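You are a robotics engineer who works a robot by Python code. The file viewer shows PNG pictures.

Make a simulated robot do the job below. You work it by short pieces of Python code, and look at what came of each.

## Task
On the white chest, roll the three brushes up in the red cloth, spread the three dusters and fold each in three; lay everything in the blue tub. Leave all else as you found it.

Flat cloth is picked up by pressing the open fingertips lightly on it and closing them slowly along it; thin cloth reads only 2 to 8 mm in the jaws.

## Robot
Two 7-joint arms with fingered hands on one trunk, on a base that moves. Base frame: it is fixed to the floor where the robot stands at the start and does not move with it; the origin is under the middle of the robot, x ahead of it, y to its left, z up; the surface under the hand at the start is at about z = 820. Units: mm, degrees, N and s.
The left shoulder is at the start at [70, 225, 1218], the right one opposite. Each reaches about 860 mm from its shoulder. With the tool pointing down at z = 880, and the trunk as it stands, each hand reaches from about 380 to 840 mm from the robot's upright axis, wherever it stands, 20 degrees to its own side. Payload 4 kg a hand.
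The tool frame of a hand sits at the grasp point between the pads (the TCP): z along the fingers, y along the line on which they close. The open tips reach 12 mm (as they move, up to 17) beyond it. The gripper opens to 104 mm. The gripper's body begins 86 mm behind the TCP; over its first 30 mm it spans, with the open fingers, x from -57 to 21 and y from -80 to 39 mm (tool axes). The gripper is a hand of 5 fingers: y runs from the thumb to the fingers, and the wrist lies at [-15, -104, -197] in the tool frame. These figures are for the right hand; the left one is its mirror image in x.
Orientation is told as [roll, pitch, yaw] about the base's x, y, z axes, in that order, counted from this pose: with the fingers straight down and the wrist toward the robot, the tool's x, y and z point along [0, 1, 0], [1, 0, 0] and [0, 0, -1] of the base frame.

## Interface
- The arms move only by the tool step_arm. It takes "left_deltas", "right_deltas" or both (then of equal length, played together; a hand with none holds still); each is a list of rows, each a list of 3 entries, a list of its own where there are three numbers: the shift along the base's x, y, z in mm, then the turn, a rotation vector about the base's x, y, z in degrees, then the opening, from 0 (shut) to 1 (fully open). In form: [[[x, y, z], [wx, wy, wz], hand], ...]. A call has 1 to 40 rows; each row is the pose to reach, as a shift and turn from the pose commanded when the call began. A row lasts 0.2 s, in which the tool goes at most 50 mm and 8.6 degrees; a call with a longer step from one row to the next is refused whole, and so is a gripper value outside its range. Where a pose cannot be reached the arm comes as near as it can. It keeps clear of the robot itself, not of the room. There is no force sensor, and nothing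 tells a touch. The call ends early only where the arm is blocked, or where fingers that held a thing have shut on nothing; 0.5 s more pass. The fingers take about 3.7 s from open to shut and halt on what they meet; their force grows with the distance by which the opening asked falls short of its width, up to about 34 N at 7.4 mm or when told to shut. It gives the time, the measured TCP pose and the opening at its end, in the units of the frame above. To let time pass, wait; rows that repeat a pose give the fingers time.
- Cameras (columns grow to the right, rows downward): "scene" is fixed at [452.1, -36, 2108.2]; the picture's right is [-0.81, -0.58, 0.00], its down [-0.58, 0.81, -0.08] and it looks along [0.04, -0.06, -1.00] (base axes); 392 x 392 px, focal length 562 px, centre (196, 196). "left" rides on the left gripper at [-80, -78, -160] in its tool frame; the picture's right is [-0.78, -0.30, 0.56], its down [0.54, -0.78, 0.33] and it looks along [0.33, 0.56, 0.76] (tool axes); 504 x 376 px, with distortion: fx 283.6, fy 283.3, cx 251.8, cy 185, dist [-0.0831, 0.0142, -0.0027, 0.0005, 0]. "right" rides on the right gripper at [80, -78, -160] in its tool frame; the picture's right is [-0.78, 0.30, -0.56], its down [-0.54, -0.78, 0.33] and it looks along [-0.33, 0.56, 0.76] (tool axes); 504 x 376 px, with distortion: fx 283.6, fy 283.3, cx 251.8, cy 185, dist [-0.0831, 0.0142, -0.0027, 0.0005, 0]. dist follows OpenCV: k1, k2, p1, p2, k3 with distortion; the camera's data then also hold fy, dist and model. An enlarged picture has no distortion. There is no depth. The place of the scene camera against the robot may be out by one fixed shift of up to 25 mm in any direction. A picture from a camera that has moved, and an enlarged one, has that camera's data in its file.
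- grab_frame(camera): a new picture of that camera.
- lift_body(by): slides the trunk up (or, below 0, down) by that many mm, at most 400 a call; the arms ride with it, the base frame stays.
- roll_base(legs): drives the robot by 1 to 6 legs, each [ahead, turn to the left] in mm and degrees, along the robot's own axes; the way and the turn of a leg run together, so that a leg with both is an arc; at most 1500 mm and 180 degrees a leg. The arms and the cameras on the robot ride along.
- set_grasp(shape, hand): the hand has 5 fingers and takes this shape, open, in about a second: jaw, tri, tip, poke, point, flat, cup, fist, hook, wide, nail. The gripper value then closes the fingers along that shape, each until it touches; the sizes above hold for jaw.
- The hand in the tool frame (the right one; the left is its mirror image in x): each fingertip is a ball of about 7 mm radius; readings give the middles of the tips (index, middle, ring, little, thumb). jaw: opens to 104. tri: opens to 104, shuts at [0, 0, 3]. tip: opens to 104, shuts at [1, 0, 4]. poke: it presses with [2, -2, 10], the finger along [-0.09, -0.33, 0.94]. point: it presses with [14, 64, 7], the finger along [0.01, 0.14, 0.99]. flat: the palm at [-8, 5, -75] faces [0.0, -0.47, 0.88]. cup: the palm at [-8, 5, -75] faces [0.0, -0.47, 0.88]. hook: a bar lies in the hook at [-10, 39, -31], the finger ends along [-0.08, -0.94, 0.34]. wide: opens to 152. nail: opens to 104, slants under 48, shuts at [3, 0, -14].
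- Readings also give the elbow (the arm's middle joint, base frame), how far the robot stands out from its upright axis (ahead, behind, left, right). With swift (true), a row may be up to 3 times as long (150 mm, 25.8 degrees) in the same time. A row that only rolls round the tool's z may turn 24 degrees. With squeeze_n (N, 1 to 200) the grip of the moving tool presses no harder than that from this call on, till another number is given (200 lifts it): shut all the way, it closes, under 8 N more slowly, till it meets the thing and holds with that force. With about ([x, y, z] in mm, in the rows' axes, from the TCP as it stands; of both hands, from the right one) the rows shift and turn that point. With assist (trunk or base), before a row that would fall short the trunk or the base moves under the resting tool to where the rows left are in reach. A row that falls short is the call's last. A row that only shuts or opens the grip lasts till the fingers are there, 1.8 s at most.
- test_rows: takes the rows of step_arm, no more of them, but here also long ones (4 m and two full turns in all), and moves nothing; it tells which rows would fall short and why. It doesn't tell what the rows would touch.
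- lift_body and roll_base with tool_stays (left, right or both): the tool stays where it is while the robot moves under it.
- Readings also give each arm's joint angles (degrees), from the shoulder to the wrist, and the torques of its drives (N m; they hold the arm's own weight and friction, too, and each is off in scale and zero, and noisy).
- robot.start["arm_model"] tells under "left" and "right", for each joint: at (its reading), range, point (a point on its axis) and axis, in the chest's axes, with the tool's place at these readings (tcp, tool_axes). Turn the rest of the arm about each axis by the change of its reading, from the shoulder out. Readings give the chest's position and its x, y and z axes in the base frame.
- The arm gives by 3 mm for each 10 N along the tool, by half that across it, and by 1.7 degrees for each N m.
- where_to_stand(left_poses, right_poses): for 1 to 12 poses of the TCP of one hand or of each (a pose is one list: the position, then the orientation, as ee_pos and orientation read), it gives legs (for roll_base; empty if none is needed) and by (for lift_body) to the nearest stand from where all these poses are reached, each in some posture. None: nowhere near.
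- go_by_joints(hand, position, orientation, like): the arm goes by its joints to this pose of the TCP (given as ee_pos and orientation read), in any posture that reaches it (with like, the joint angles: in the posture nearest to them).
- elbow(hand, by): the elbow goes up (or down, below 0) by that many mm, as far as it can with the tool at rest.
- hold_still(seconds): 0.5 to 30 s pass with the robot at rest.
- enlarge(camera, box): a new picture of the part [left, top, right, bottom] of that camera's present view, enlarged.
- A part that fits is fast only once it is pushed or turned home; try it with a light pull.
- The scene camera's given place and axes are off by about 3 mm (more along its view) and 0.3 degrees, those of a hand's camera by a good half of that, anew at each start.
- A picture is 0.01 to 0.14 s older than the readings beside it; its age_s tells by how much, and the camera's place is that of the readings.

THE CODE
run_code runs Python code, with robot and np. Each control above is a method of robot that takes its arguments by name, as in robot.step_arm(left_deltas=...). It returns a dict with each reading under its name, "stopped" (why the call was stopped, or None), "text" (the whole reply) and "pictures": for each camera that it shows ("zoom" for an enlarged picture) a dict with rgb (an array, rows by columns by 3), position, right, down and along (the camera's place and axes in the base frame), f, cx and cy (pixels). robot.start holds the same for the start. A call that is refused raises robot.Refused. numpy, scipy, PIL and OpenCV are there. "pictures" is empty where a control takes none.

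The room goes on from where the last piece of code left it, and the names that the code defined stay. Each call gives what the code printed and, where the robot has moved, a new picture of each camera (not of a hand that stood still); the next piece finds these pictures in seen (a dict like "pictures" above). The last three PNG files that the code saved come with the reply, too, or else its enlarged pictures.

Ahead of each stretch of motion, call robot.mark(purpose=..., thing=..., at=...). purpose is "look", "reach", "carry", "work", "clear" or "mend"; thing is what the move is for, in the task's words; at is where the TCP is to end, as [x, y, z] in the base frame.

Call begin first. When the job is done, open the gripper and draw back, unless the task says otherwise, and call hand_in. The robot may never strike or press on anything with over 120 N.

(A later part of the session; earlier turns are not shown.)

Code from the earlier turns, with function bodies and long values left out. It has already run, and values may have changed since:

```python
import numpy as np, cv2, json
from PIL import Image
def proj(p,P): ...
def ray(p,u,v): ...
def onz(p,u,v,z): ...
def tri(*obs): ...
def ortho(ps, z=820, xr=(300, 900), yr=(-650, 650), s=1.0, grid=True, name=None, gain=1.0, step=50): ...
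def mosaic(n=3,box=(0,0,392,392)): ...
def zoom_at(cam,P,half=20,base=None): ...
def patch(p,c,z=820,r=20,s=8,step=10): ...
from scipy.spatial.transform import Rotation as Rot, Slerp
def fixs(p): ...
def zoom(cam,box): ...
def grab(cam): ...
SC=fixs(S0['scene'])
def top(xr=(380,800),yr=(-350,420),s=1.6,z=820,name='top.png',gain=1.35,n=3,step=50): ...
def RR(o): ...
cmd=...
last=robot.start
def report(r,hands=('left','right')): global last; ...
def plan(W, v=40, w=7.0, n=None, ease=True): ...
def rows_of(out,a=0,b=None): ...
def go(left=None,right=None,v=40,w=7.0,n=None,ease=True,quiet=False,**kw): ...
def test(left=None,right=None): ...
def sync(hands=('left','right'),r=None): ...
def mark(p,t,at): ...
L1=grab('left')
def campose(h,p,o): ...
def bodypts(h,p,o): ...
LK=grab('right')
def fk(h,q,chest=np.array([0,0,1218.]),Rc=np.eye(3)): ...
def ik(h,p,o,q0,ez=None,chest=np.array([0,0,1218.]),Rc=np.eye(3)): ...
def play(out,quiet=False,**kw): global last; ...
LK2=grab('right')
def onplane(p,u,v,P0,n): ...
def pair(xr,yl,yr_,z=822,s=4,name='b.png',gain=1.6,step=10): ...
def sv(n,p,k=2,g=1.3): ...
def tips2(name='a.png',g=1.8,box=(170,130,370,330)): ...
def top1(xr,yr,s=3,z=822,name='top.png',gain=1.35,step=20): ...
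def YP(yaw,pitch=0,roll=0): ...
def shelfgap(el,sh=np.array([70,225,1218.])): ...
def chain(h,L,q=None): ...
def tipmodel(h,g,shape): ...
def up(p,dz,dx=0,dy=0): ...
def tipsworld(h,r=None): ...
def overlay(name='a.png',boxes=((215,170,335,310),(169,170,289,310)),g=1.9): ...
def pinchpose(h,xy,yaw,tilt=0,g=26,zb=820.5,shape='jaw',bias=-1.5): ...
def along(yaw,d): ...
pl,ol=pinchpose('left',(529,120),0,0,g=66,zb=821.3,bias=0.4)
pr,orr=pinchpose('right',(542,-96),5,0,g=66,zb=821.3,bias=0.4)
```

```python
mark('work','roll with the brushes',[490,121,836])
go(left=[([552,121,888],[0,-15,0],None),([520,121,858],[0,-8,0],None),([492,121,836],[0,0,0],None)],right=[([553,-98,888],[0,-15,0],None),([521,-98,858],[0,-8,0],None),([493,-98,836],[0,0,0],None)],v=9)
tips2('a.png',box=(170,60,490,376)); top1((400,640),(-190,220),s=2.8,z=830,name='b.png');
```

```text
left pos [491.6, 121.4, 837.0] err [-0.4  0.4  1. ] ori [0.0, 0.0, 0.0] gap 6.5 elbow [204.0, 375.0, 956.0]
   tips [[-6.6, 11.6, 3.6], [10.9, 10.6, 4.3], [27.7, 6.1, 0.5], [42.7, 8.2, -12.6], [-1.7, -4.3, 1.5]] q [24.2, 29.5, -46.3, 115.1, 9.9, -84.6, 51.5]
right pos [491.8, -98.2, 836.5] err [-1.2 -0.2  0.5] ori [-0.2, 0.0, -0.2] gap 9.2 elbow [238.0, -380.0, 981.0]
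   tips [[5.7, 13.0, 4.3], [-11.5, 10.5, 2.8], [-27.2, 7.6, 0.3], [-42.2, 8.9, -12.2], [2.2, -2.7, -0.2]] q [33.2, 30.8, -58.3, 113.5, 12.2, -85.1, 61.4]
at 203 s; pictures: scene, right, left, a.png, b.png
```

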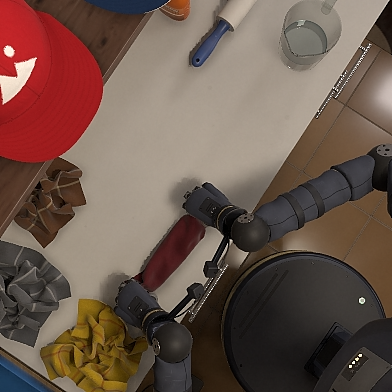

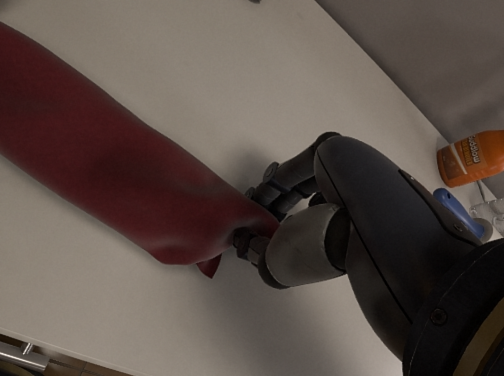

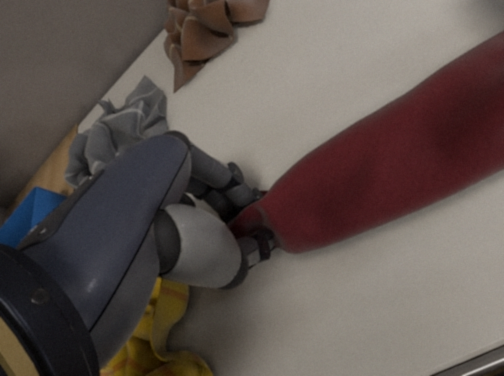

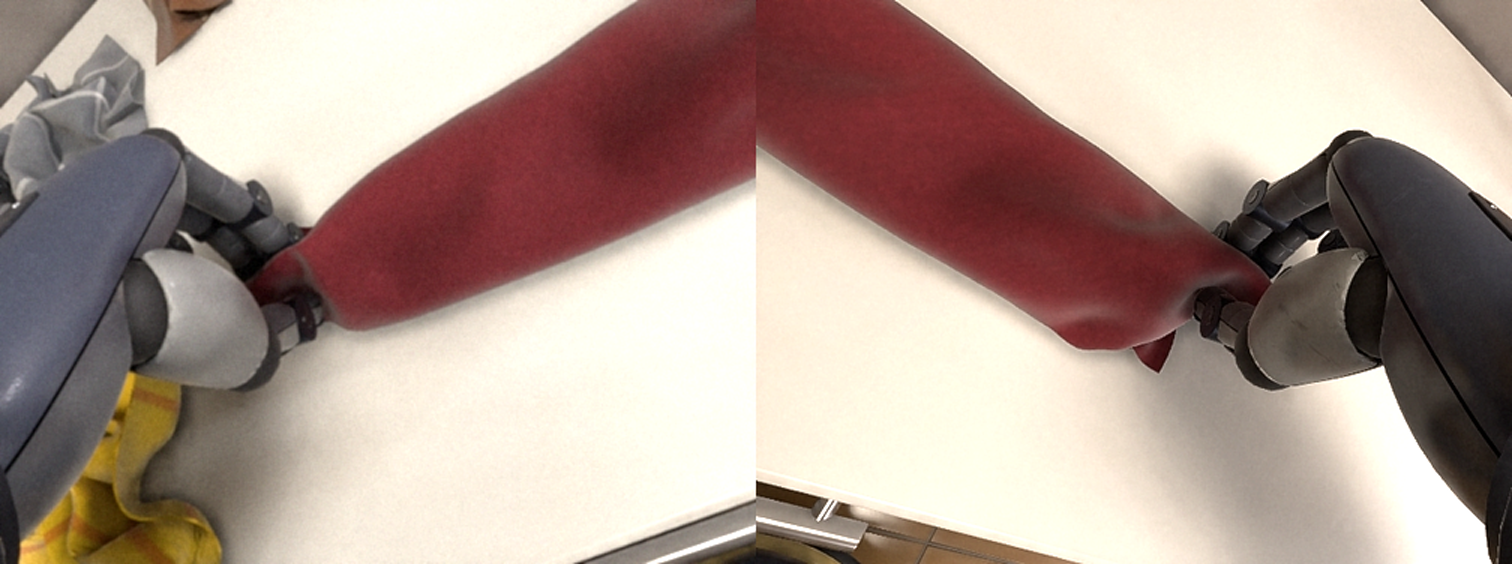

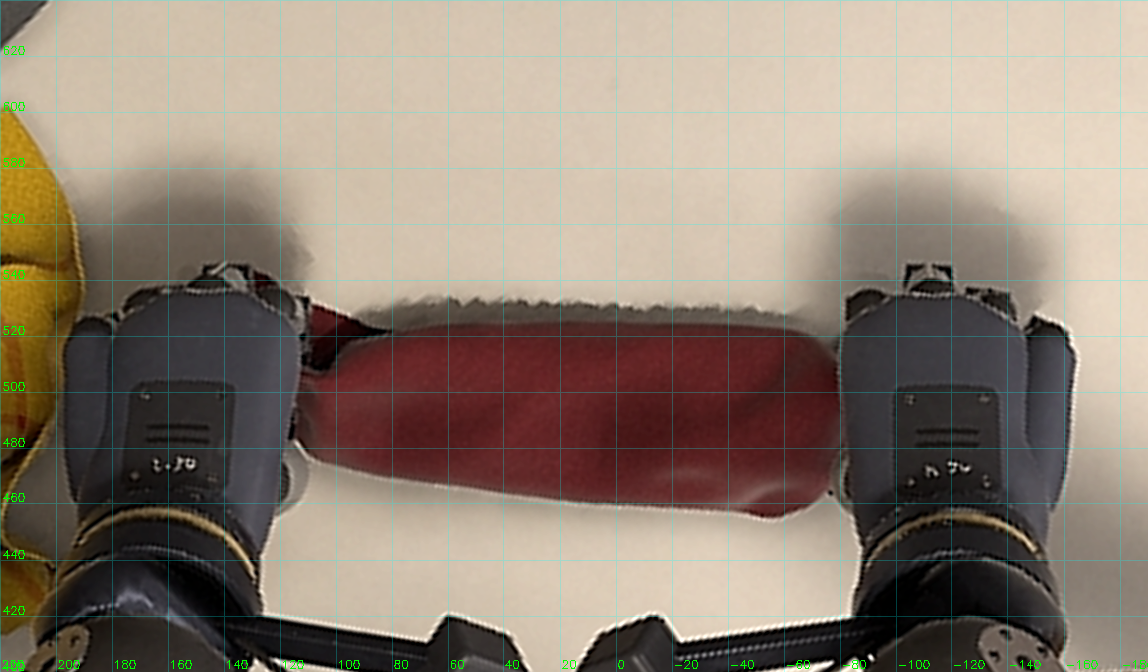

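```python
def chestpose(psi,dz=0): return np.array([0,0,1218.+dz]),Rot.from_euler('z',psi,degrees=True).as_matrix()
def chk(psi,dz,poses):
    c,Rc=chestpose(psi,dz); out=[]
    for h,L in poses.items():
        q=np.array(last[h+'_joint angles']); 
        for p,o in L:
            q,e,el=ik(h,np.array(p,float),o,q,chest=c,Rc=Rc)
            out.append((h[0],q.round().astype(int).tolist(),e,el.astype(int).tolist()))
    return out
for psi in(40,50,60,70):
  for dz in(0,-80):
    print('psi',psi,'dz',dz)
    for row in chk(psi,dz,{'left':[([440,480,930],[0,-15,60]),([452,545,900],[0,-20,75]),([456,470,840],[0,-10,75])],'right':[([620,330,930],[0,-15,60]),([672,560,900],[0,-25,85]),([676,485,840],[0,-20,85])]}): print('   ',row)
for a,b in[((90,740),(290,880))]:
    print(tri((LK,a[0]/2.4,a[1]/2.4),(LK2,b[0]/2.4,b[1]/2.4)))
for z in(300,400,500): print(z,onz(LK,90/2.4,740/2.4,z).round(),onz(LK,90/2.4,830/2.4,z).round(),onz(SC,168,380,z).round())
```

```text
psi 40 dz 0
    ('l', [44, 11, -48, 90, -8, -90, 62], 0.0, [61, 406, 993])
    ('l', [48, 7, -49, 72, -17, -87, 75], 0.0, [87, 397, 1006])
    ('l', [43, 0, -49, 69, -14, -89, 77], 0.0, [97, 360, 987])
    ('r', [51, 33, -52, 86, 38, -51, 24], 0.0, [482, -107, 1050])
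    ('r', [70, -7, -22, 7, 80, -27, -74], 64.0, [407, 112, 1126])
    ('r', [66, -3, -22, 7, 78, -32, -77], 41.6, [420, 89, 1103])
psi 40 dz -80
    ('l', [52, 10, -46, 94, -3, -99, 58], 0.0, [85, 421, 947])
    ('l', [54, 8, -48, 78, -13, -95, 69], 0.0, [100, 415, 955])
    ('l', [49, 2, -48, 77, -10, -99, 72], 0.0, [110, 378, 930])
    ('r', [56, 32, -46, 90, 42, -62, 22], 0.0, [492, -95, 991])
    ('r', [77, -7, -23, 7, 74, -32, -65], 48.8, [414, 116, 1082])
    ('r', [73, -2, -23, 7, 74, -39, -68], 22.8, [431, 95, 1061])
psi 50 dz 0
    ('l', [48, -1, -53, 79, -8, -84, 61], 0.0, [53, 379, 1008])
    ('l', [53, -7, -54, 57, -17, -80, 75], 0.0, [85, 368, 1030])
    ('l', [48, -12, -54, 54, -14, -82, 77], 0.0, [96, 331, 1014])
    ('r', [44, 49, -47, 96, 37, -51, 32], 0.0, [509, -115, 1064])
    ('r', [70, 4, -15, 7, 76, -32, -75], 31.8, [433, 141, 1125])
    ('r', [66, 8, -14, 7, 76, -38, -78], 12.1, [446, 116, 1101])
psi 50 dz -80
    ('l', [56, -2, -51, 83, -3, -93, 57], 0.0, [72, 394, 962])
    ('l', [58, -6, -53, 64, -13, -88, 69], 0.0, [93, 385, 977])
    ('l', [53, -11, -53, 63, -10, -92, 72], 0.0, [102, 350, 955])
    ('r', [49, 48, -40, 100, 43, -62, 28], 0.0, [517, -102, 999])
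    ('r', [77, 4, -17, 7, 71, -39, -65], 17.3, [441, 146, 1084])
    ('r', [65, 12, -20, 25, 68, -47, -57], 0.0, [460, 98, 1017])
psi 60 dz 0
    ('l', [51, -13, -57, 67, -8, -78, 60], 0.0, [47, 348, 1029])
    ('l', [58, -22, -59, 38, -16, -70, 77], 0.0, [90, 329, 1069])
    ('l', [64, -23, -89, 36, 18, -71, 90], 2.4, [101, 330, 1090])
    ('r', [36, 67, -45, 104, 37, -45, 44], 0.0, [535, -118, 1111])
    ('r', [69, 16, -11, 8, 77, -39, -76], 3.3, [455, 169, 1122])
    ('r', [50, 24, -14, 34, 73, -44, -60], 0.0, [464, 98, 1039])
psi 60 dz -80
    ('l', [58, -14, -54, 71, -3, -86, 56], 0.0, [61, 363, 982])
    ('l', [63, -20, -56, 48, -12, -79, 70], 0.0, [89, 348, 1010])
    ('l', [60, -23, -62, 47, -3, -83, 75], 0.0, [96, 327, 997])
    ('r', [40, 68, -37, 108, 46, -56, 37], 0.0, [540, -115, 1043])
    ('r', [66, 22, -26, 31, 74, -44, -49], 0.1, [476, 140, 1030])
    ('r', [52, 32, -26, 49, 73, -47, -41], 0.0, [492, 69, 978])
psi 70 dz 0
    ('l', [62, -23, -74, 52, 7, -70, 68], 0.1, [41, 341, 1085])
    ('l', [68, -23, -90, 41, 11, -62, 89], 33.2, [45, 350, 1107])
    ('l', [62, -23, -90, 46, 15, -65, 90], 42.8, [40, 337, 1078])
    ('r', [34, 88, -56, 110, 30, -34, 67], 0.0, [553, -100, 1201])
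    ('r', [51, 37, -25, 40, 86, -38, -52], 0.1, [489, 131, 1062])
    ('r', [38, 43, -24, 50, 88, -37, -49], 0.0, [499, 68, 1035])
psi 70 dz -80
    ('l', [69, -23, -69, 57, 11, -77, 63], 0.0, [45, 355, 1038])
    ('l', [78, -23, -90, 45, 21, -69, 86], 25.3, [50, 364, 1076])
    ('l', [72, -23, -90, 51, 25, -72, 88], 34.4, [47, 356, 1046])
    ('r', [42, 93, -52, 114, 48, -41, 54], 0.0, [549, -115, 1146])
    ('r', [57, 45, -37, 50, 86, -39, -36], 0.1, [518, 112, 1018])
    ('r', [44, 54, -36, 61, 89, -37, -34], 0.0, [531, 44, 1002])
(array([297.67704841, 217.43759838, 725.66621269]), [3.0, 3.0])
300 [177. 552. 300.] [172. 429. 300.] [284. 366. 300.]
400 [205. 473. 400.] [200. 365. 400.] [294. 343. 400.]
500 [233. 394. 500.] [229. 301. 500.] [304. 321. 500.]
at 203 s; pictures: none, as the robot has not moved
```

```python
def two(c,phi,sep,pitchL=0,pitchR=None,yawL=None,yawR=None,g=None,rollL=0,rollR=0):
    n=np.array([-np.sin(np.radians(phi)),np.cos(np.radians(phi)),0])*sep/2; c=np.array(c,float)
    return (c+n,[rollL,pitchL,phi if yawL is None else yawL],g),(c-n,[rollR,pitchL if pitchR is None else pitchR,phi if yawR is None else yawR],g)
def go2(L,**kw): return go(left=[a for a,b in L],right=[b for a,b in L],**kw)
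A=[two([510,40,900],0,219,-10),two([530,215,952],15,219,-15)]
for psi in(0,55):
    for row in chk(psi,-100,{'left':[(A[1][0][0],A[1][0][1])],'right':[(A[1][1][0],A[1][1][1])]}): print(psi,row)
mark('carry','roll with the brushes',[500,320,952])
r=robot.lift_body(by=-100,tool_stays='both'); report(r); print(r['chest position'])
```

```text
0 ('l', [26, 54, -14, 134, 29, -94, 50], 0.0, [174, 490, 949])
0 ('r', [61, 1, -59, 99, 14, -93, 53], 0.0, [362, -211, 965])
55 ('l', [59, -13, -54, 83, 21, -76, 28], 0.0, [89, 362, 963])
55 ('r', [10, 53, 6, 144, 20, -114, 59], 5.3, [472, -181, 928])
left pos [491.8, 121.5, 836.9] err [-0.2  0.5  0.9] ori [0.0, 0.0, -0.1] gap 6.5 elbow [249.0, 368.0, 880.0]
   tips [[-6.6, 11.6, 3.6], [10.9, 10.6, 4.3], [27.7, 6.1, 0.5], [42.7, 8.2, -12.6], [-1.7, -4.3, 1.5]] q [34.0, 28.1, -41.9, 123.3, 18.7, -100.9, 49.9]
right pos [492.1, -98.0, 837.0] err [-0.9  0.   1. ] ori [-0.1, 0.0, -0.1] gap 9.2 elbow [278.0, -375.0, 910.0]
   tips [[5.7, 13.0, 4.3], [-11.5, 10.5, 2.8], [-27.2, 7.6, 0.3], [-42.2, 8.9, -12.2], [2.2, -2.7, -0.2]] q [42.7, 29.7, -53.2, 121.6, 22.3, -99.7, 59.8]
[0.2, 0.0, 1118.4]
at 205 s; pictures: scene
```

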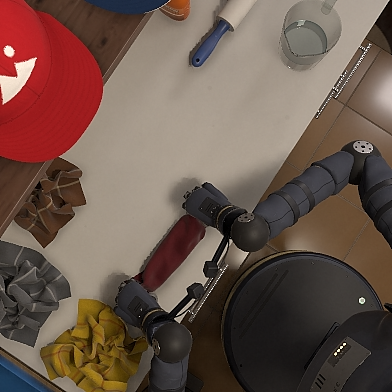

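```python
A=[two([505,30,895],0,218,-8),two([560,270,955],28,216,-18,yawL=24,yawR=32)]
for psi in(0,55):
    for row in chk(psi,-100,{'left':[(A[1][0][0],A[1][0][1])],'right':[(A[1][1][0],A[1][1][1])]}): print(psi,row)
test(left=[a for a,b in A],right=[b for a,b in A])
mark('carry','roll with the brushes',A[1][0][0])
go2(A,v=[14,26])
```

```text
0 ('l', [22, 52, -7, 131, 21, -96, 50], 0.0, [165, 482, 933])
0 ('r', [65, -4, -59, 81, 24, -70, 37], 0.0, [372, -187, 989])
55 ('l', [60, -12, -54, 80, 15, -74, 35], 0.0, [86, 371, 969])
55 ('r', [11, 55, 5, 132, 27, -90, 46], 0.0, [479, -181, 938])
every row is in reach
left fingertips at the last pose, as now bent (base frame): [[523.0, 364.0, 955.0], [514.0, 380.0, 955.0], [503.0, 394.0, 957.0], [495.0, 406.0, 969.0], [507.0, 362.0, 953.0]]
right fingertips at the last pose, as now bent (base frame): [[618.0, 187.0, 956.0], [625.0, 171.0, 956.0], [630.0, 155.0, 958.0], [637.0, 140.0, 970.0], [606.0, 175.0, 955.0]]
left pos [509.4, 365.9, 955.6] err [0.1 0.5 0.6] ori [-0.2, -18.1, 24.0] gap 5.8 elbow [160.0, 494.0, 950.0]
   tips [[-6.4, 11.2, 4.1], [10.9, 10.6, 4.3], [27.7, 6.1, 0.5], [43.4, 6.8, -12.0], [-0.7, -4.9, 0.9]] q [22.0, 55.4, -9.4, 131.5, 23.3, -94.2, 53.3]
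right pos [609.6, 174.7, 955.0] err [-1.1  0.1  0. ] ori [-0.2, -18.1, 32.0] gap 9.2 elbow [377.0, -195.0, 1002.0]
   tips [[5.7, 13.0, 4.3], [-11.5, 10.5, 2.8], [-27.2, 7.6, 0.3], [-42.2, 8.9, -12.2], [2.2, -2.7, -0.2]] q [67.6, -2.2, -62.8, 81.7, 26.6, -69.0, 40.3]
at 210 s; pictures: scene, right, left
```

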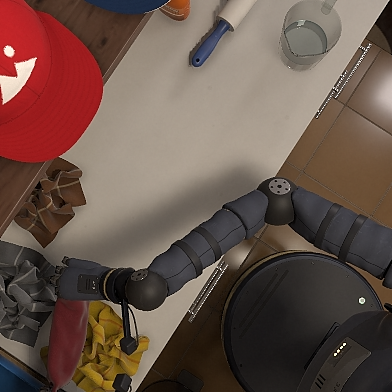

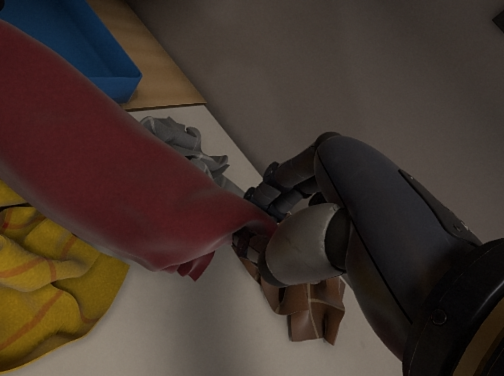

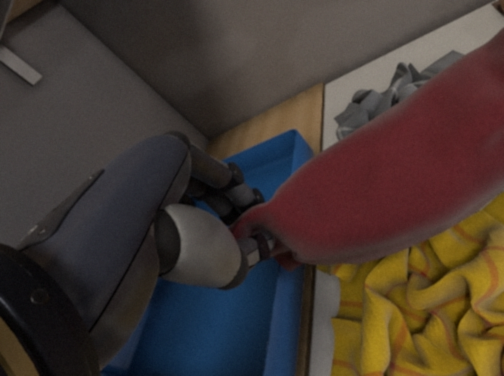

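```python
TL=grab('left'); TR=grab('right')
r=robot.roll_base(legs=[[0,55]],tool_stays='both'); report(r); print(r['robot x, y, heading'],r['chest position'],r['stands out'])
a=ortho(TL,z=865,xr=(360,780),yr=(380,740),s=1.9,gain=2,step=20); b=ortho(TR,z=865,xr=(360,780),yr=(380,740),s=1.9,gain=2,step=20)
Image.fromarray(np.hstack([a,b])).save('a.png')
sv('b.png',TL,k=2,g=2); sv('c.png',TR,k=2,g=2)
```

```text
left pos [514.9, 357.2, 955.1] err [ 5.6 -8.2  0.1] ori [-0.1, -17.8, 23.1] gap 5.8 elbow [91.0, 371.0, 971.0]
   tips [[-6.4, 11.2, 4.1], [10.4, 8.6, 4.5], [27.7, 6.1, 0.5], [43.4, 6.8, -12.0], [-0.7, -4.9, 0.9]] q [60.4, -11.3, -54.6, 79.9, 15.9, -74.2, 35.0]
right pos [612.5, 164.8, 955.6] err [ 1.8 -9.8  0.6] ori [0.0, -18.1, 30.8] gap 7.6 elbow [509.0, -240.0, 1097.0]
   tips [[5.7, 13.0, 4.3], [-11.5, 10.5, 2.8], [-27.2, 7.6, 0.3], [-42.2, 8.9, -12.2], [1.4, -1.4, 0.7]] q [34.0, 85.2, -33.9, 132.2, 34.8, -73.7, 74.7]
[0.8, 0.6, 53.9] [0.4, 0.1, 1119.3] [640.0, 270.0, 310.0, 620.0]
at 220 s; pictures: scene, right, left, a.png, b.png, c.png
```

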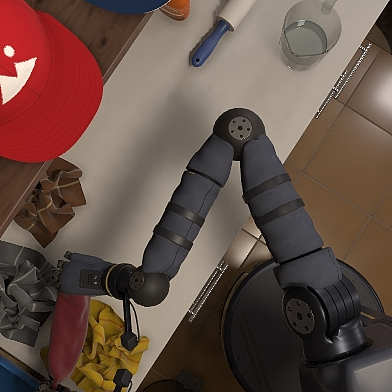

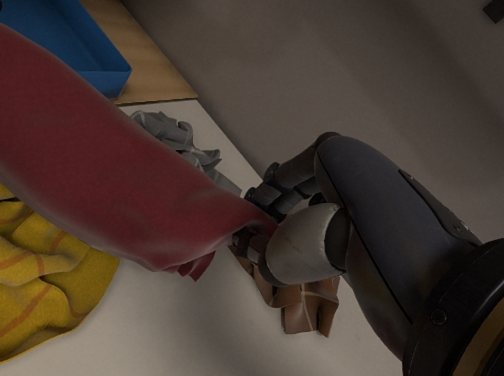

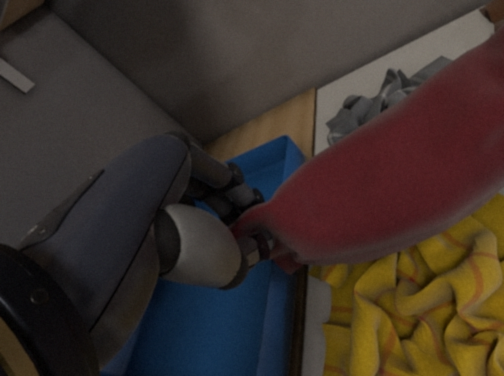

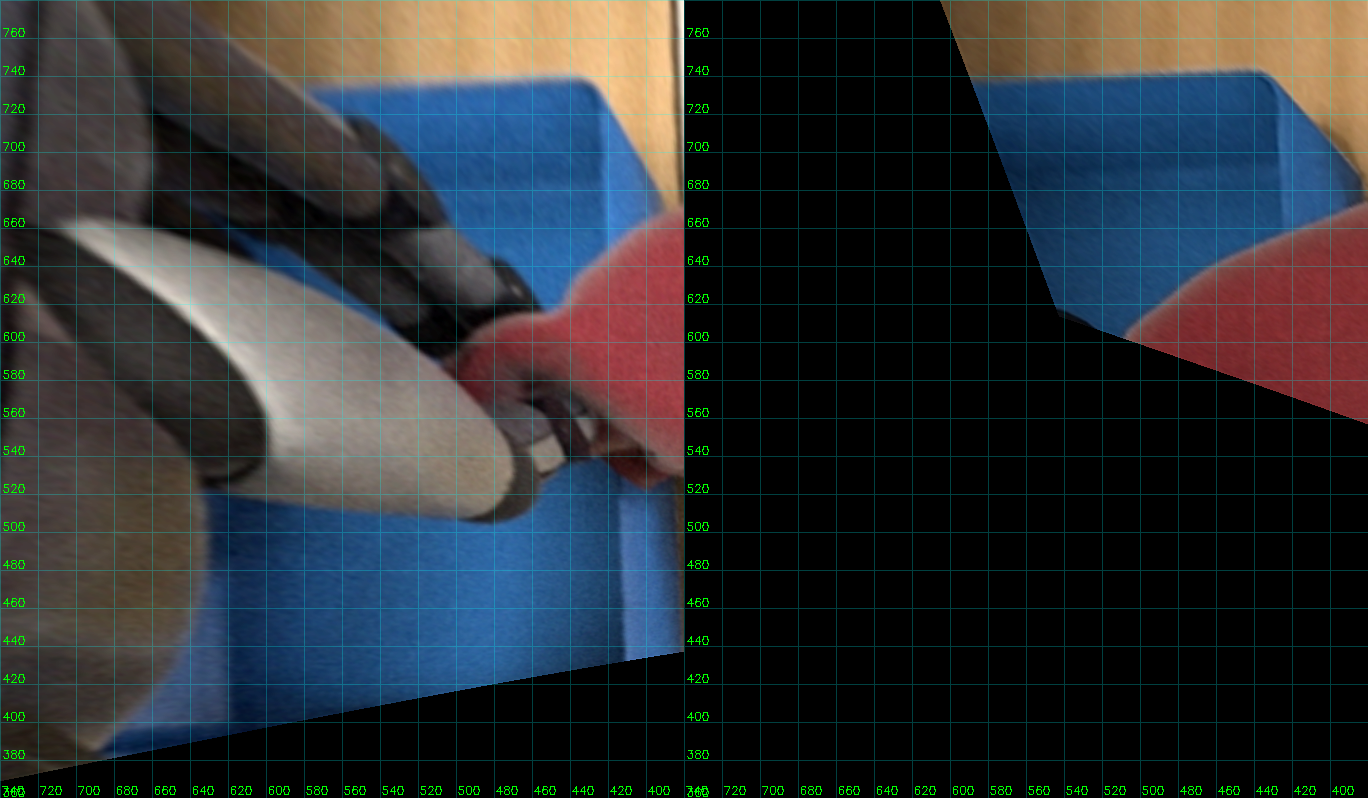

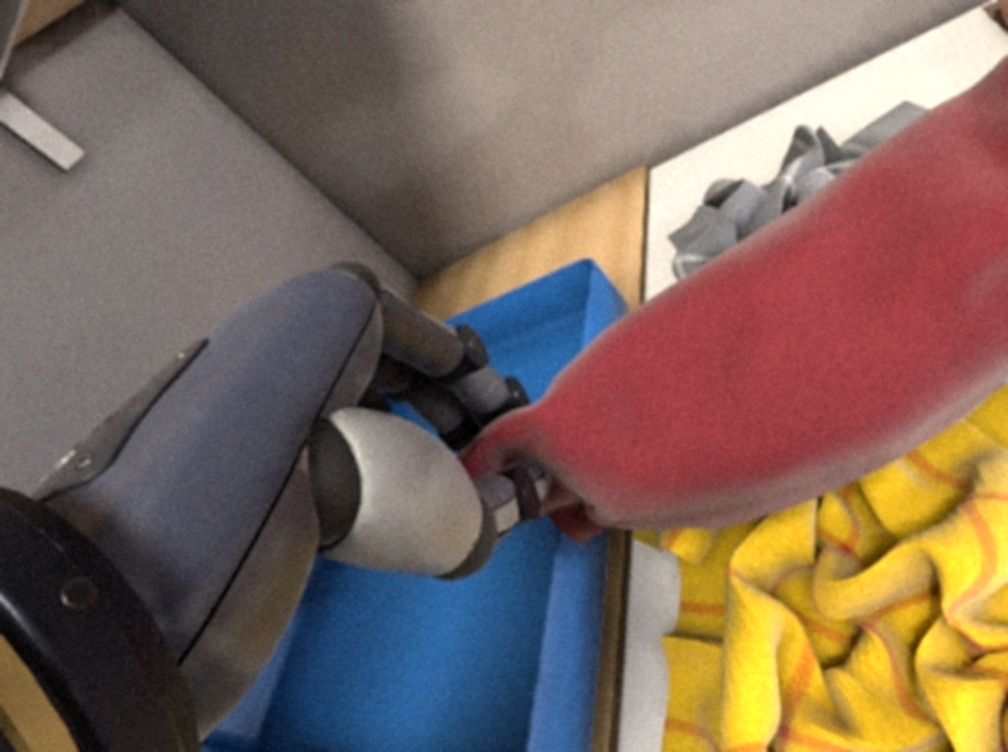

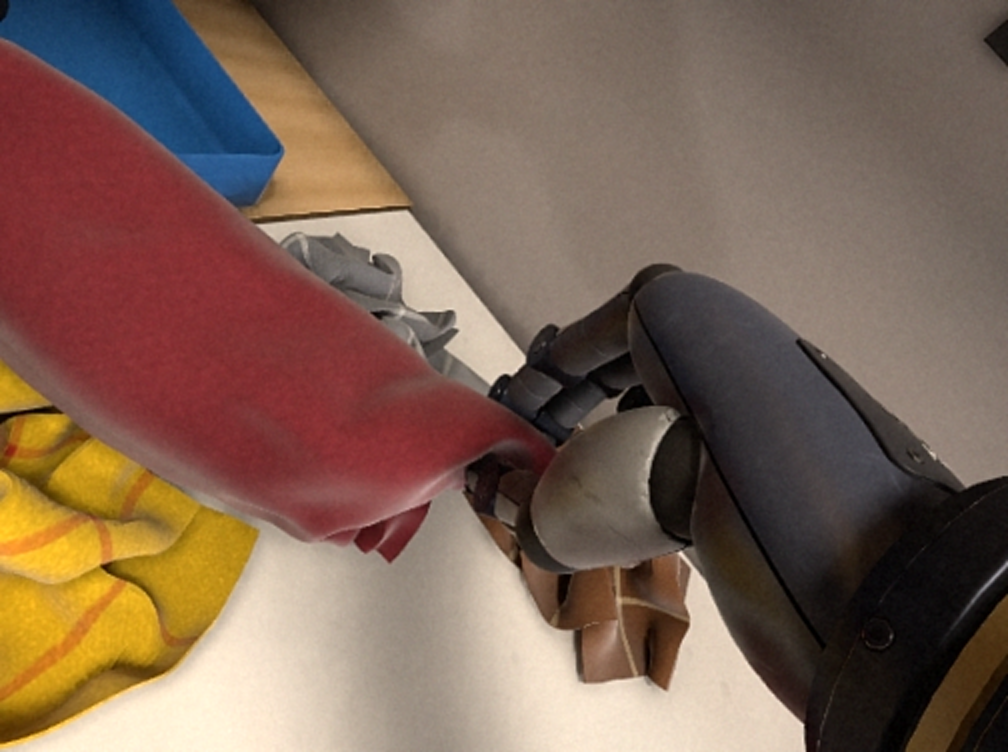

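```python
sync()
A=[two([562,420,955],60,214,-20,yawL=52,yawR=64),two([566,545,930],93,212,-22,-28,yawL=78,yawR=92)]
B=[two([567,535,890],93,212,-22,-28,yawL=78,yawR=92),two([568,500,858],93,212,-15,-22,yawL=78,yawR=95),two([569,470,838],93,212,-8,-15,yawL=78,yawR=97)]
t=test(left=[a for a,b in A+B],right=[b for a,b in A+B])
if 'every row' in t['text']:
    mark('carry','roll with the brushes',A[1][0][0])
    go2(A,v=26,w=6)
    TL=grab('left'); TR=grab('right')
    a=ortho(TL,z=866,xr=(360,780),yr=(380,740),s=1.9,gain=2,step=20); b=ortho(TR,z=866,xr=(360,780),yr=(380,740),s=1.9,gain=2,step=20)
    Image.fromarray(np.hstack([a,b])).save('a.png'); sv('b.png',TL,k=2,g=2); sv('c.png',TR,k=2,g=2)
```

```text
right hand would fall short: row 2, 3 (row 2: the arm is stretched; short by 6.0 mm and 1.0 degrees; another posture of the arm reaches the last pose; with assist the robot looks for a place from which the rows are in reach)
left fingertips at the last pose, as now bent (base frame): [[472.0, 474.0, 836.0], [454.0, 476.0, 836.0], [437.0, 476.0, 839.0], [422.0, 478.0, 851.0], [463.0, 460.0, 837.0]]
right fingertips at the last pose, as now bent (base frame): [[667.0, 488.0, 838.0], [684.0, 488.0, 838.0], [701.0, 485.0, 840.0], [717.0, 486.0, 852.0], [673.0, 473.0, 838.0]]
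at 221 s; pictures: scene
```

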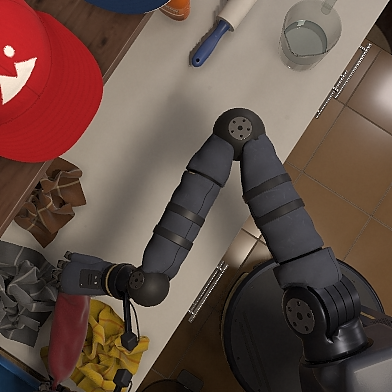

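```python
A=[two([562,420,955],60,214,-20,yawL=52,yawR=62),two([564,537,925],92,212,-22,-32,yawL=78,yawR=83)]
B=[two([565,528,888],92,212,-22,-30,yawL=78,yawR=86),two([567,498,857],93,212,-15,-22,yawL=78,yawR=92),two([569,470,838],93,212,-8,-15,yawL=78,yawR=97)]
t=test(left=[a for a,b in A+B],right=[b for a,b in A+B])
if 'every row' in t['text']:
    mark('carry','roll with the brushes',A[1][0][0])
    go2(A,v=26,w=6)
    TL=grab('left'); TR=grab('right')
    a=ortho(TL,z=866,xr=(360,780),yr=(380,740),s=1.9,gain=2,step=20); b=ortho(TR,z=866,xr=(360,780),yr=(380,740),s=1.9,gain=2,step=20)
    Image.fromarray(np.hstack([a,b])).save('a.png'); sv('b.png',TL,k=2,g=2); sv('c.png',TR,k=2,g=2)
```

```text
every row is in reach
left fingertips at the last pose, as now bent (base frame): [[472.0, 474.0, 836.0], [454.0, 476.0, 836.0], [437.0, 476.0, 839.0], [422.0, 478.0, 851.0], [463.0, 460.0, 837.0]]
right fingertips at the last pose, as now bent (base frame): [[667.0, 488.0, 838.0], [684.0, 488.0, 838.0], [701.0, 485.0, 840.0], [717.0, 486.0, 852.0], [673.0, 473.0, 838.0]]
left pos [458.4, 532.5, 925.1] err [ 0.3 -0.8  0.1] ori [-0.1, -22.1, 77.9] gap 5.8 elbow [99.0, 409.0, 1061.0]
   tips [[-6.4, 11.2, 4.1], [10.4, 8.6, 4.5], [27.7, 6.1, 0.5], [43.4, 6.8, -12.0], [-1.2, -3.1, 1.2]] q [79.2, -7.9, -82.0, 58.1, 16.9, -90.2, 87.6]
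right pos [670.4, 541.0, 925.6] err [0.5 0.3 0.6] ori [0.1, -32.1, 83.1] gap 7.6 elbow [489.0, 90.0, 1013.0]
   tips [[5.7, 13.0, 4.3], [-11.5, 10.5, 2.8], [-27.2, 7.6, 0.3], [-42.2, 8.9, -12.2], [1.4, -1.4, 0.7]] q [67.1, 23.0, -39.3, 40.3, 85.2, -37.0, -43.3]
at 225 s; pictures: scene, right, left, a.png, b.png, c.png
```

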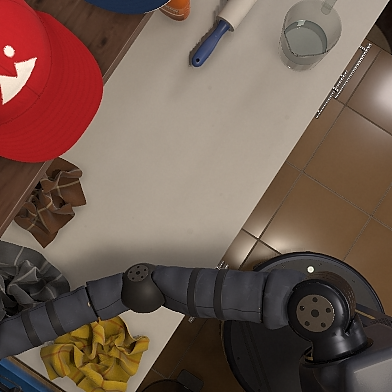

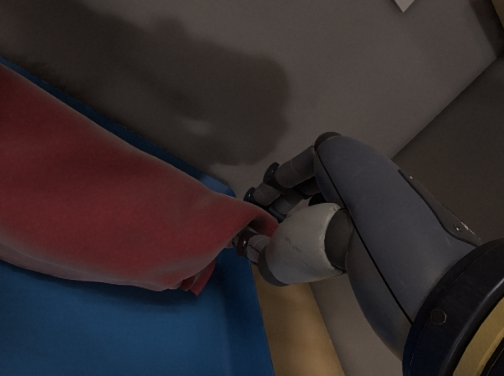

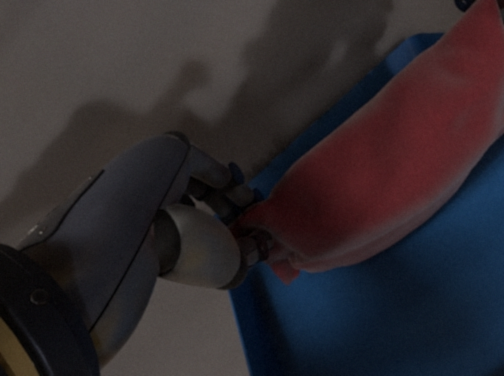

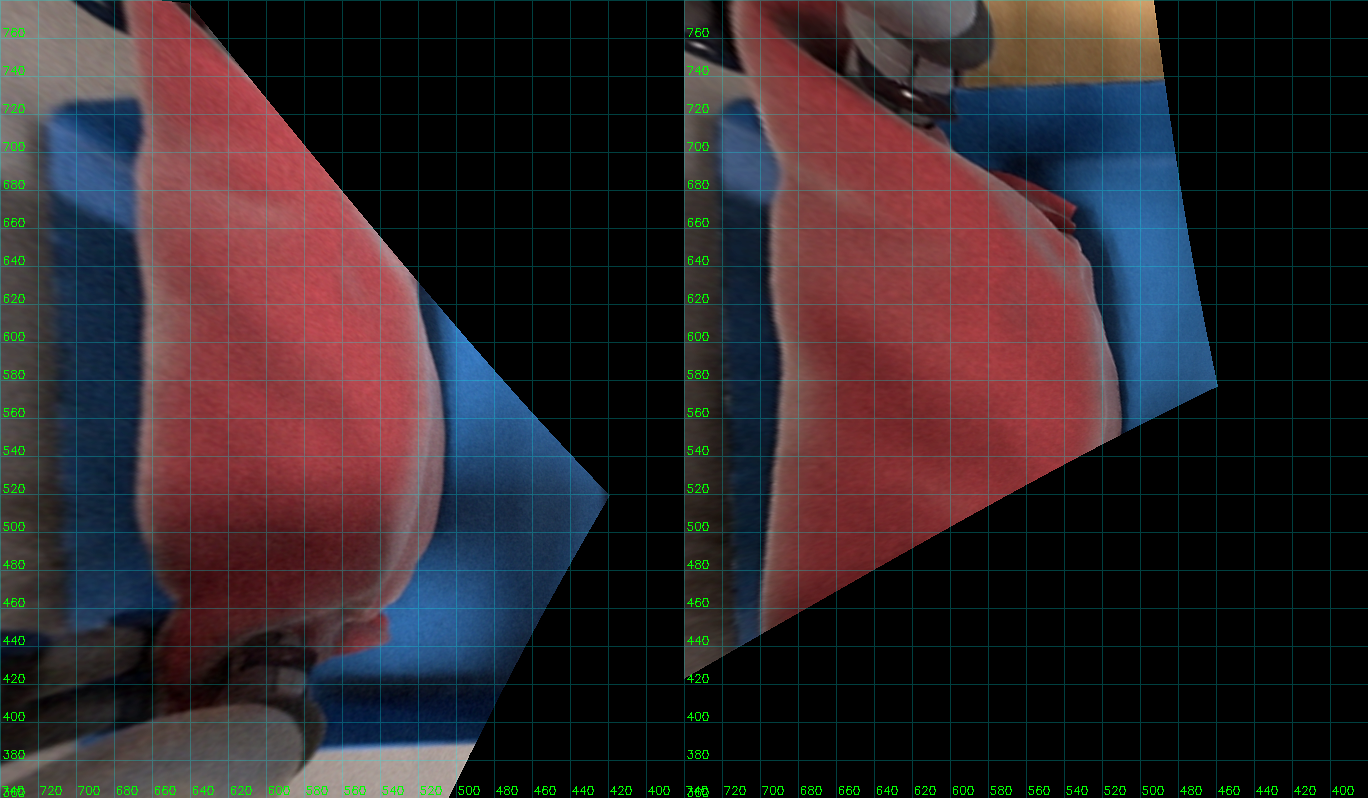

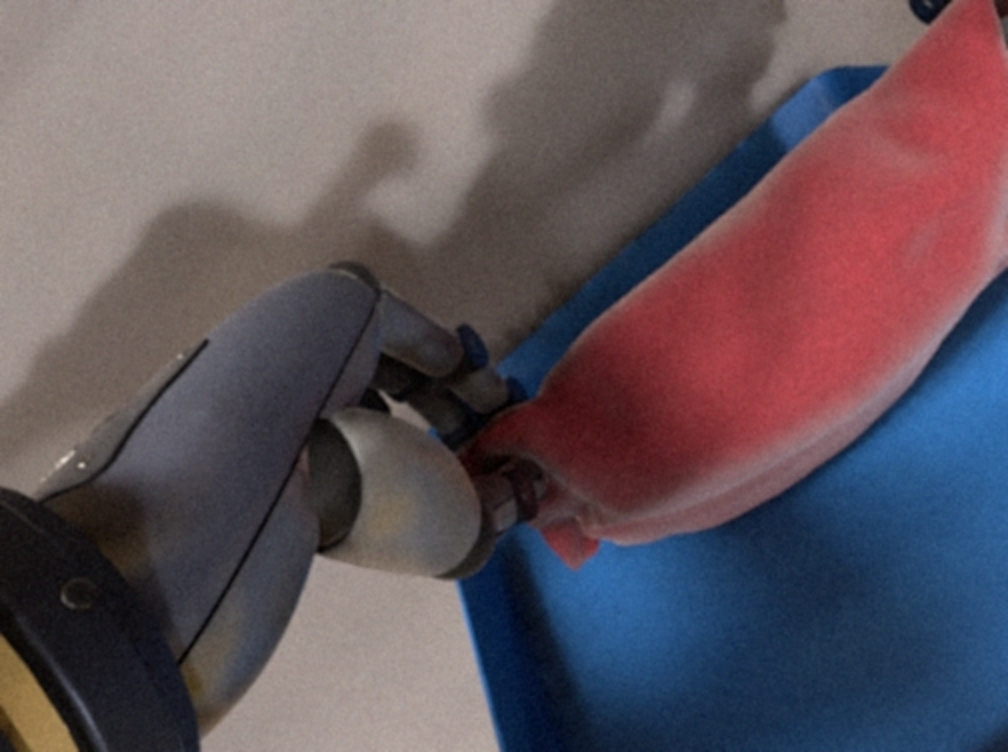

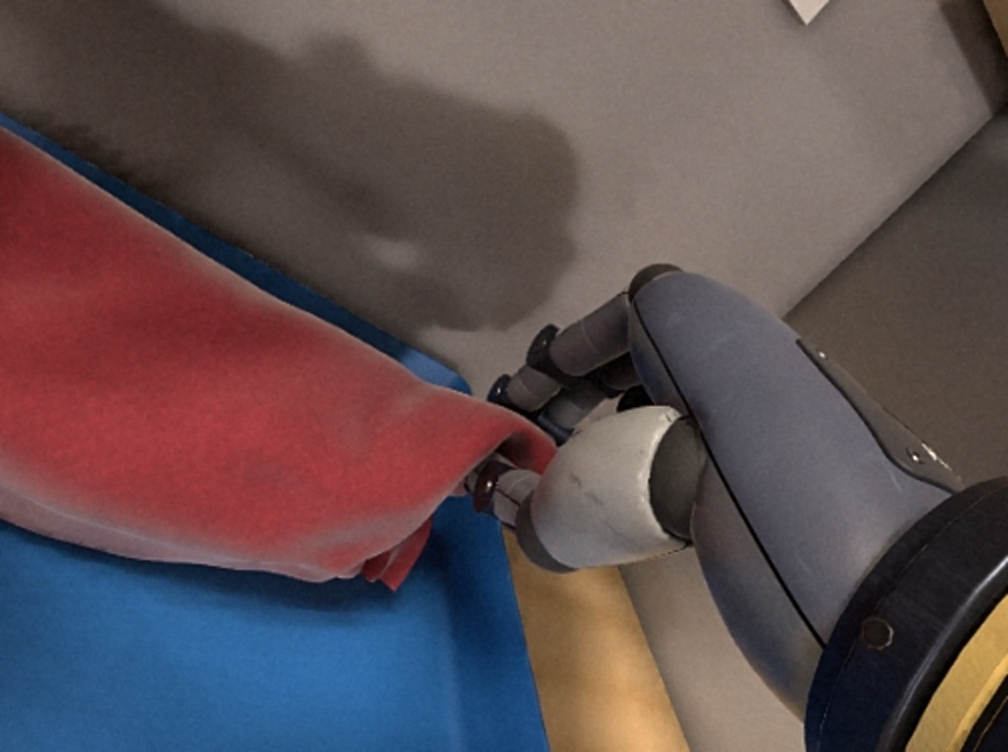

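```python
B=[two([563,532,890],92,212,-20,-30,yawL=78,yawR=86),two([564,496,857],93,213,-13,-21,yawL=80,yawR=92),two([564,463,838],93,214,-5,-12,yawL=82,yawR=97)]
mark('carry','roll with the brushes',B[2][0][0])
go2(B,v=9,w=5)
tips2('a.png',box=(170,60,490,376),g=2.3)
```

```text
left pos [456.6, 457.5, 839.7] err [-0.5  0.1  1.7] ori [0.1, -5.0, 82.0] gap 5.8 elbow [118.0, 380.0, 1044.0]
   tips [[-6.4, 11.2, 4.1], [10.4, 8.6, 4.5], [27.7, 6.1, 0.5], [43.4, 6.8, -12.0], [-1.2, -3.1, 1.2]] q [75.8, -13.6, -85.0, 51.8, 32.1, -90.7, 93.6]
right pos [670.4, 467.8, 839.3] err [-0.5 -0.8  1.3] ori [0.3, -12.1, 97.1] gap 7.4 elbow [485.0, 109.0, 1037.0]
   tips [[5.7, 13.0, 4.3], [-11.5, 10.5, 2.8], [-27.2, 7.6, 0.3], [-42.2, 8.9, -12.2], [1.4, -1.4, 0.7]] q [72.2, 20.5, -41.1, 20.5, 87.3, -59.1, -62.6]
at 228 s; pictures: scene, right, left, a.png
```

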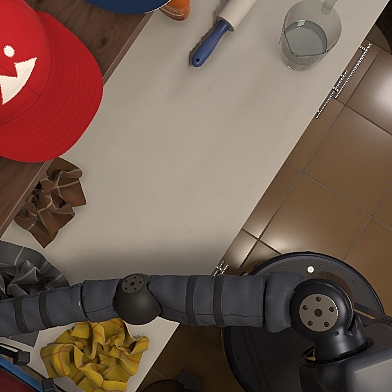

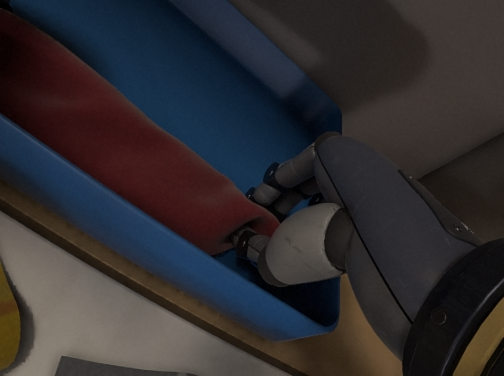

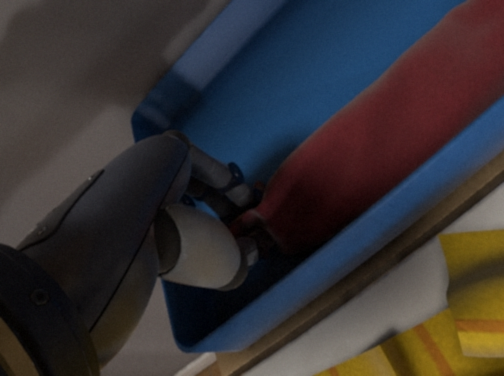

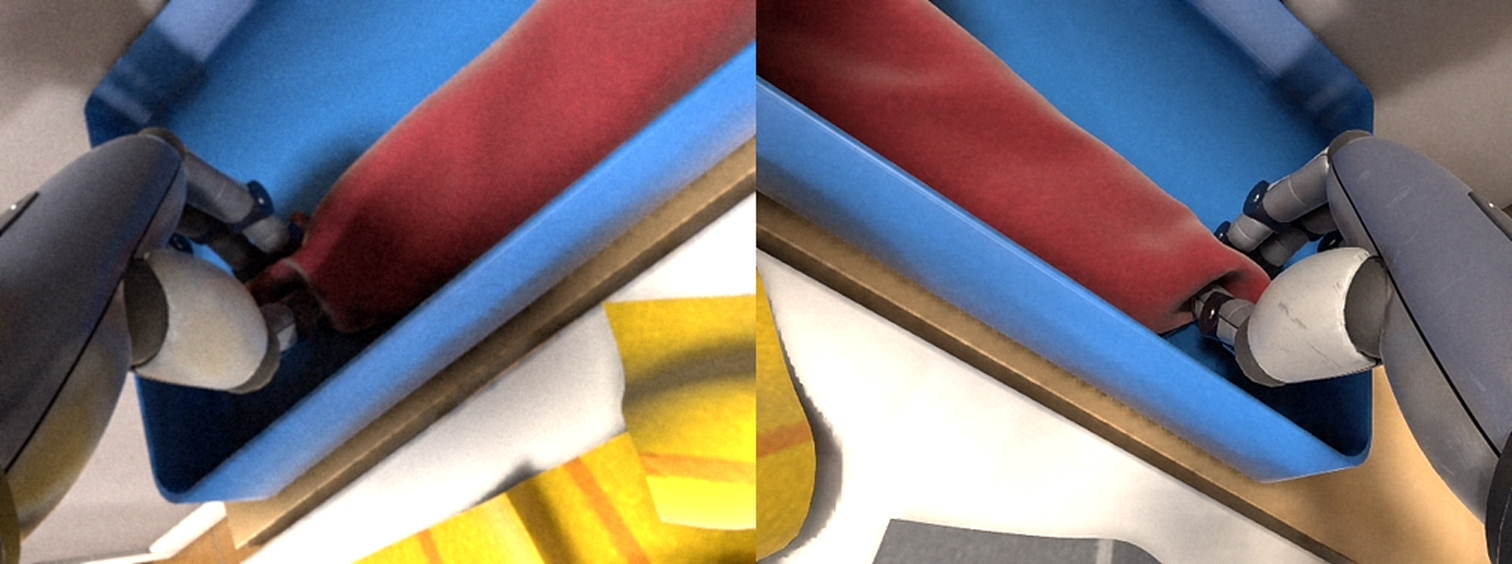

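```python
mark('clear','roll with the brushes',[455,450,950])
go(left=[(None,None,26)],right=[(None,None,26)],n=1,quiet=True)
go(left=[([456,458,880],[0,-3,82],28),([455,440,945],[0,0,70],34)],right=[([670,468,880],[0,-12,95],28),([660,440,945],[0,-8,82],34)],v=[12,25])
tips2('a.png',box=(130,60,504,376),g=2.3); top1((400,720),(340,520),s=3,z=835,name='b.png',gain=1.8);
```

```text
left pos [454.9, 439.8, 945.1] err [-0.1 -0.2  0.1] ori [-0.1, -0.2, 70.0] gap 33.5 elbow [102.0, 414.0, 1125.0]
   tips [[-6.3, 24.8, 4.8], [11.0, 24.6, 4.0], [27.9, 23.3, 0.4], [41.5, 26.4, -12.3], [0.9, -23.3, 3.7]] q [90.8, -7.7, -86.7, 62.6, 52.1, -90.2, 85.2]
right pos [660.3, 439.9, 945.0] err [ 0.3 -0.1  0. ] ori [0.1, -8.2, 82.0] gap 33.3 elbow [527.0, 36.0, 1050.0]
   tips [[5.8, 23.7, 3.5], [-10.6, 23.3, 4.2], [-27.0, 23.8, -0.5], [-43.0, 26.2, -12.1], [-0.6, -25.1, 2.9]] q [72.8, 35.7, -50.7, 58.3, 73.5, -62.1, -15.5]
at 232 s; pictures: scene, right, left, a.png, b.png
```

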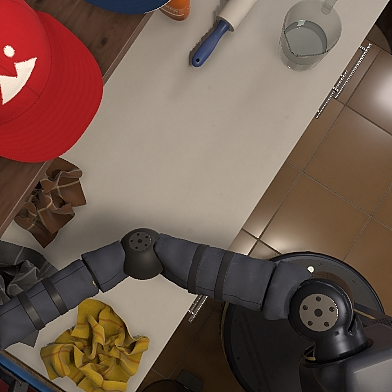

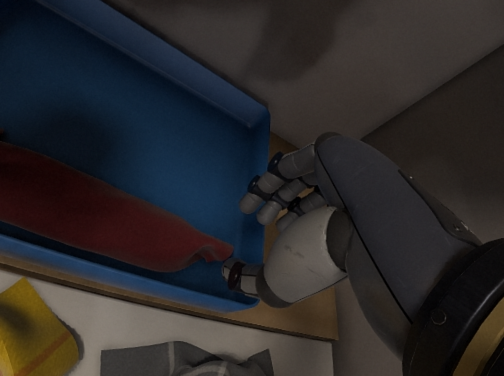

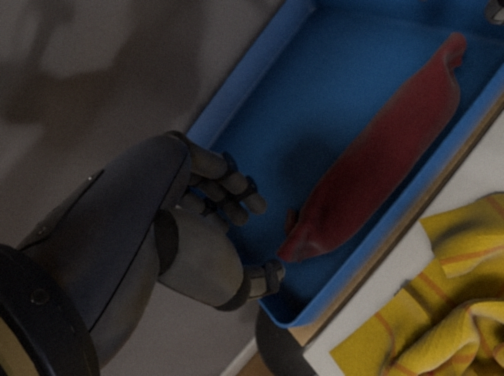

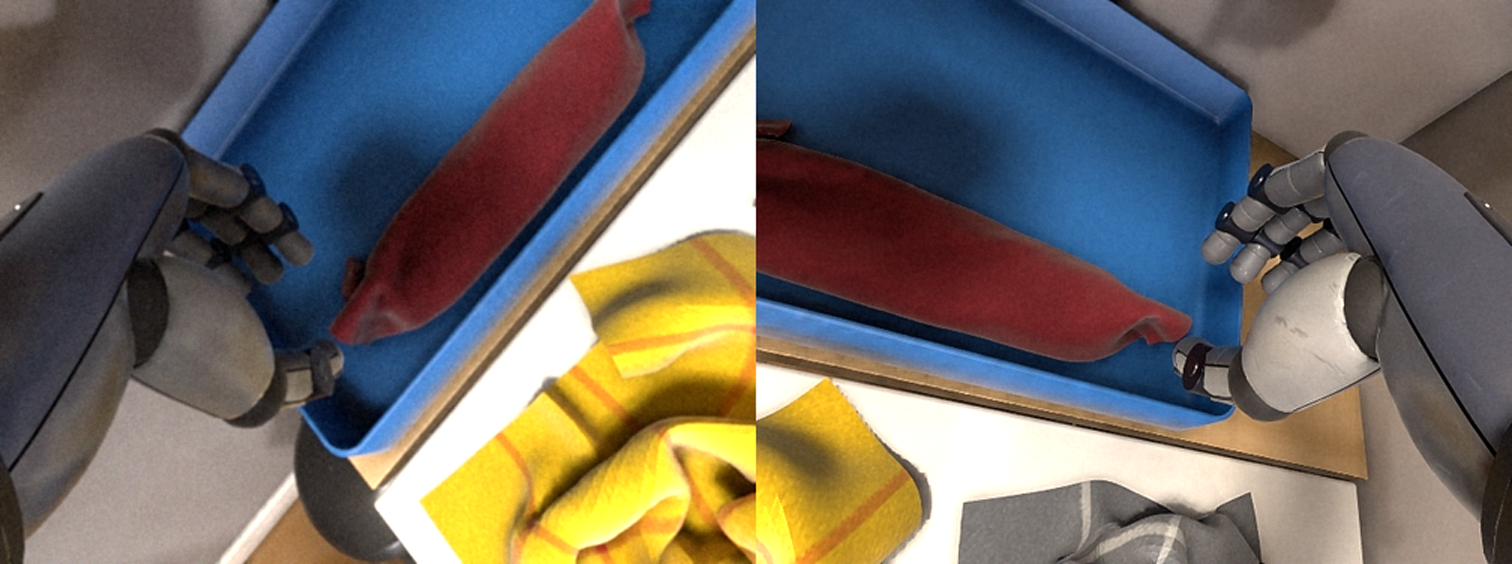

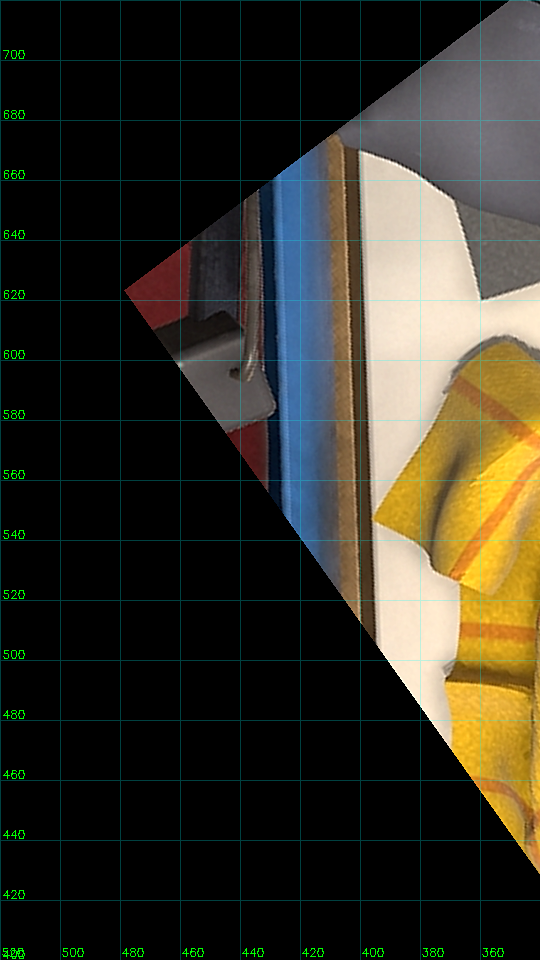

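```python
YL=grab('left'); YR=grab('right')
a=ortho(YL,z=830,xr=(380,760),yr=(400,720),s=2,gain=2.4,step=20); b=ortho(YR,z=830,xr=(380,760),yr=(400,720),s=2,gain=2.4,step=20)
Image.fromarray(np.hstack([a,b])).save('a.png')
ps=top(xr=(380,630),yr=(170,420),s=4,z=826,name='b.png',n=2,step=20,gain=1.5)
ortho(L1,z=826,xr=(380,630),yr=(170,420),s=4,gain=1.7,step=20,name='c.png');
```

```text
at 232 s; pictures: a.png, b.png, c.png
```

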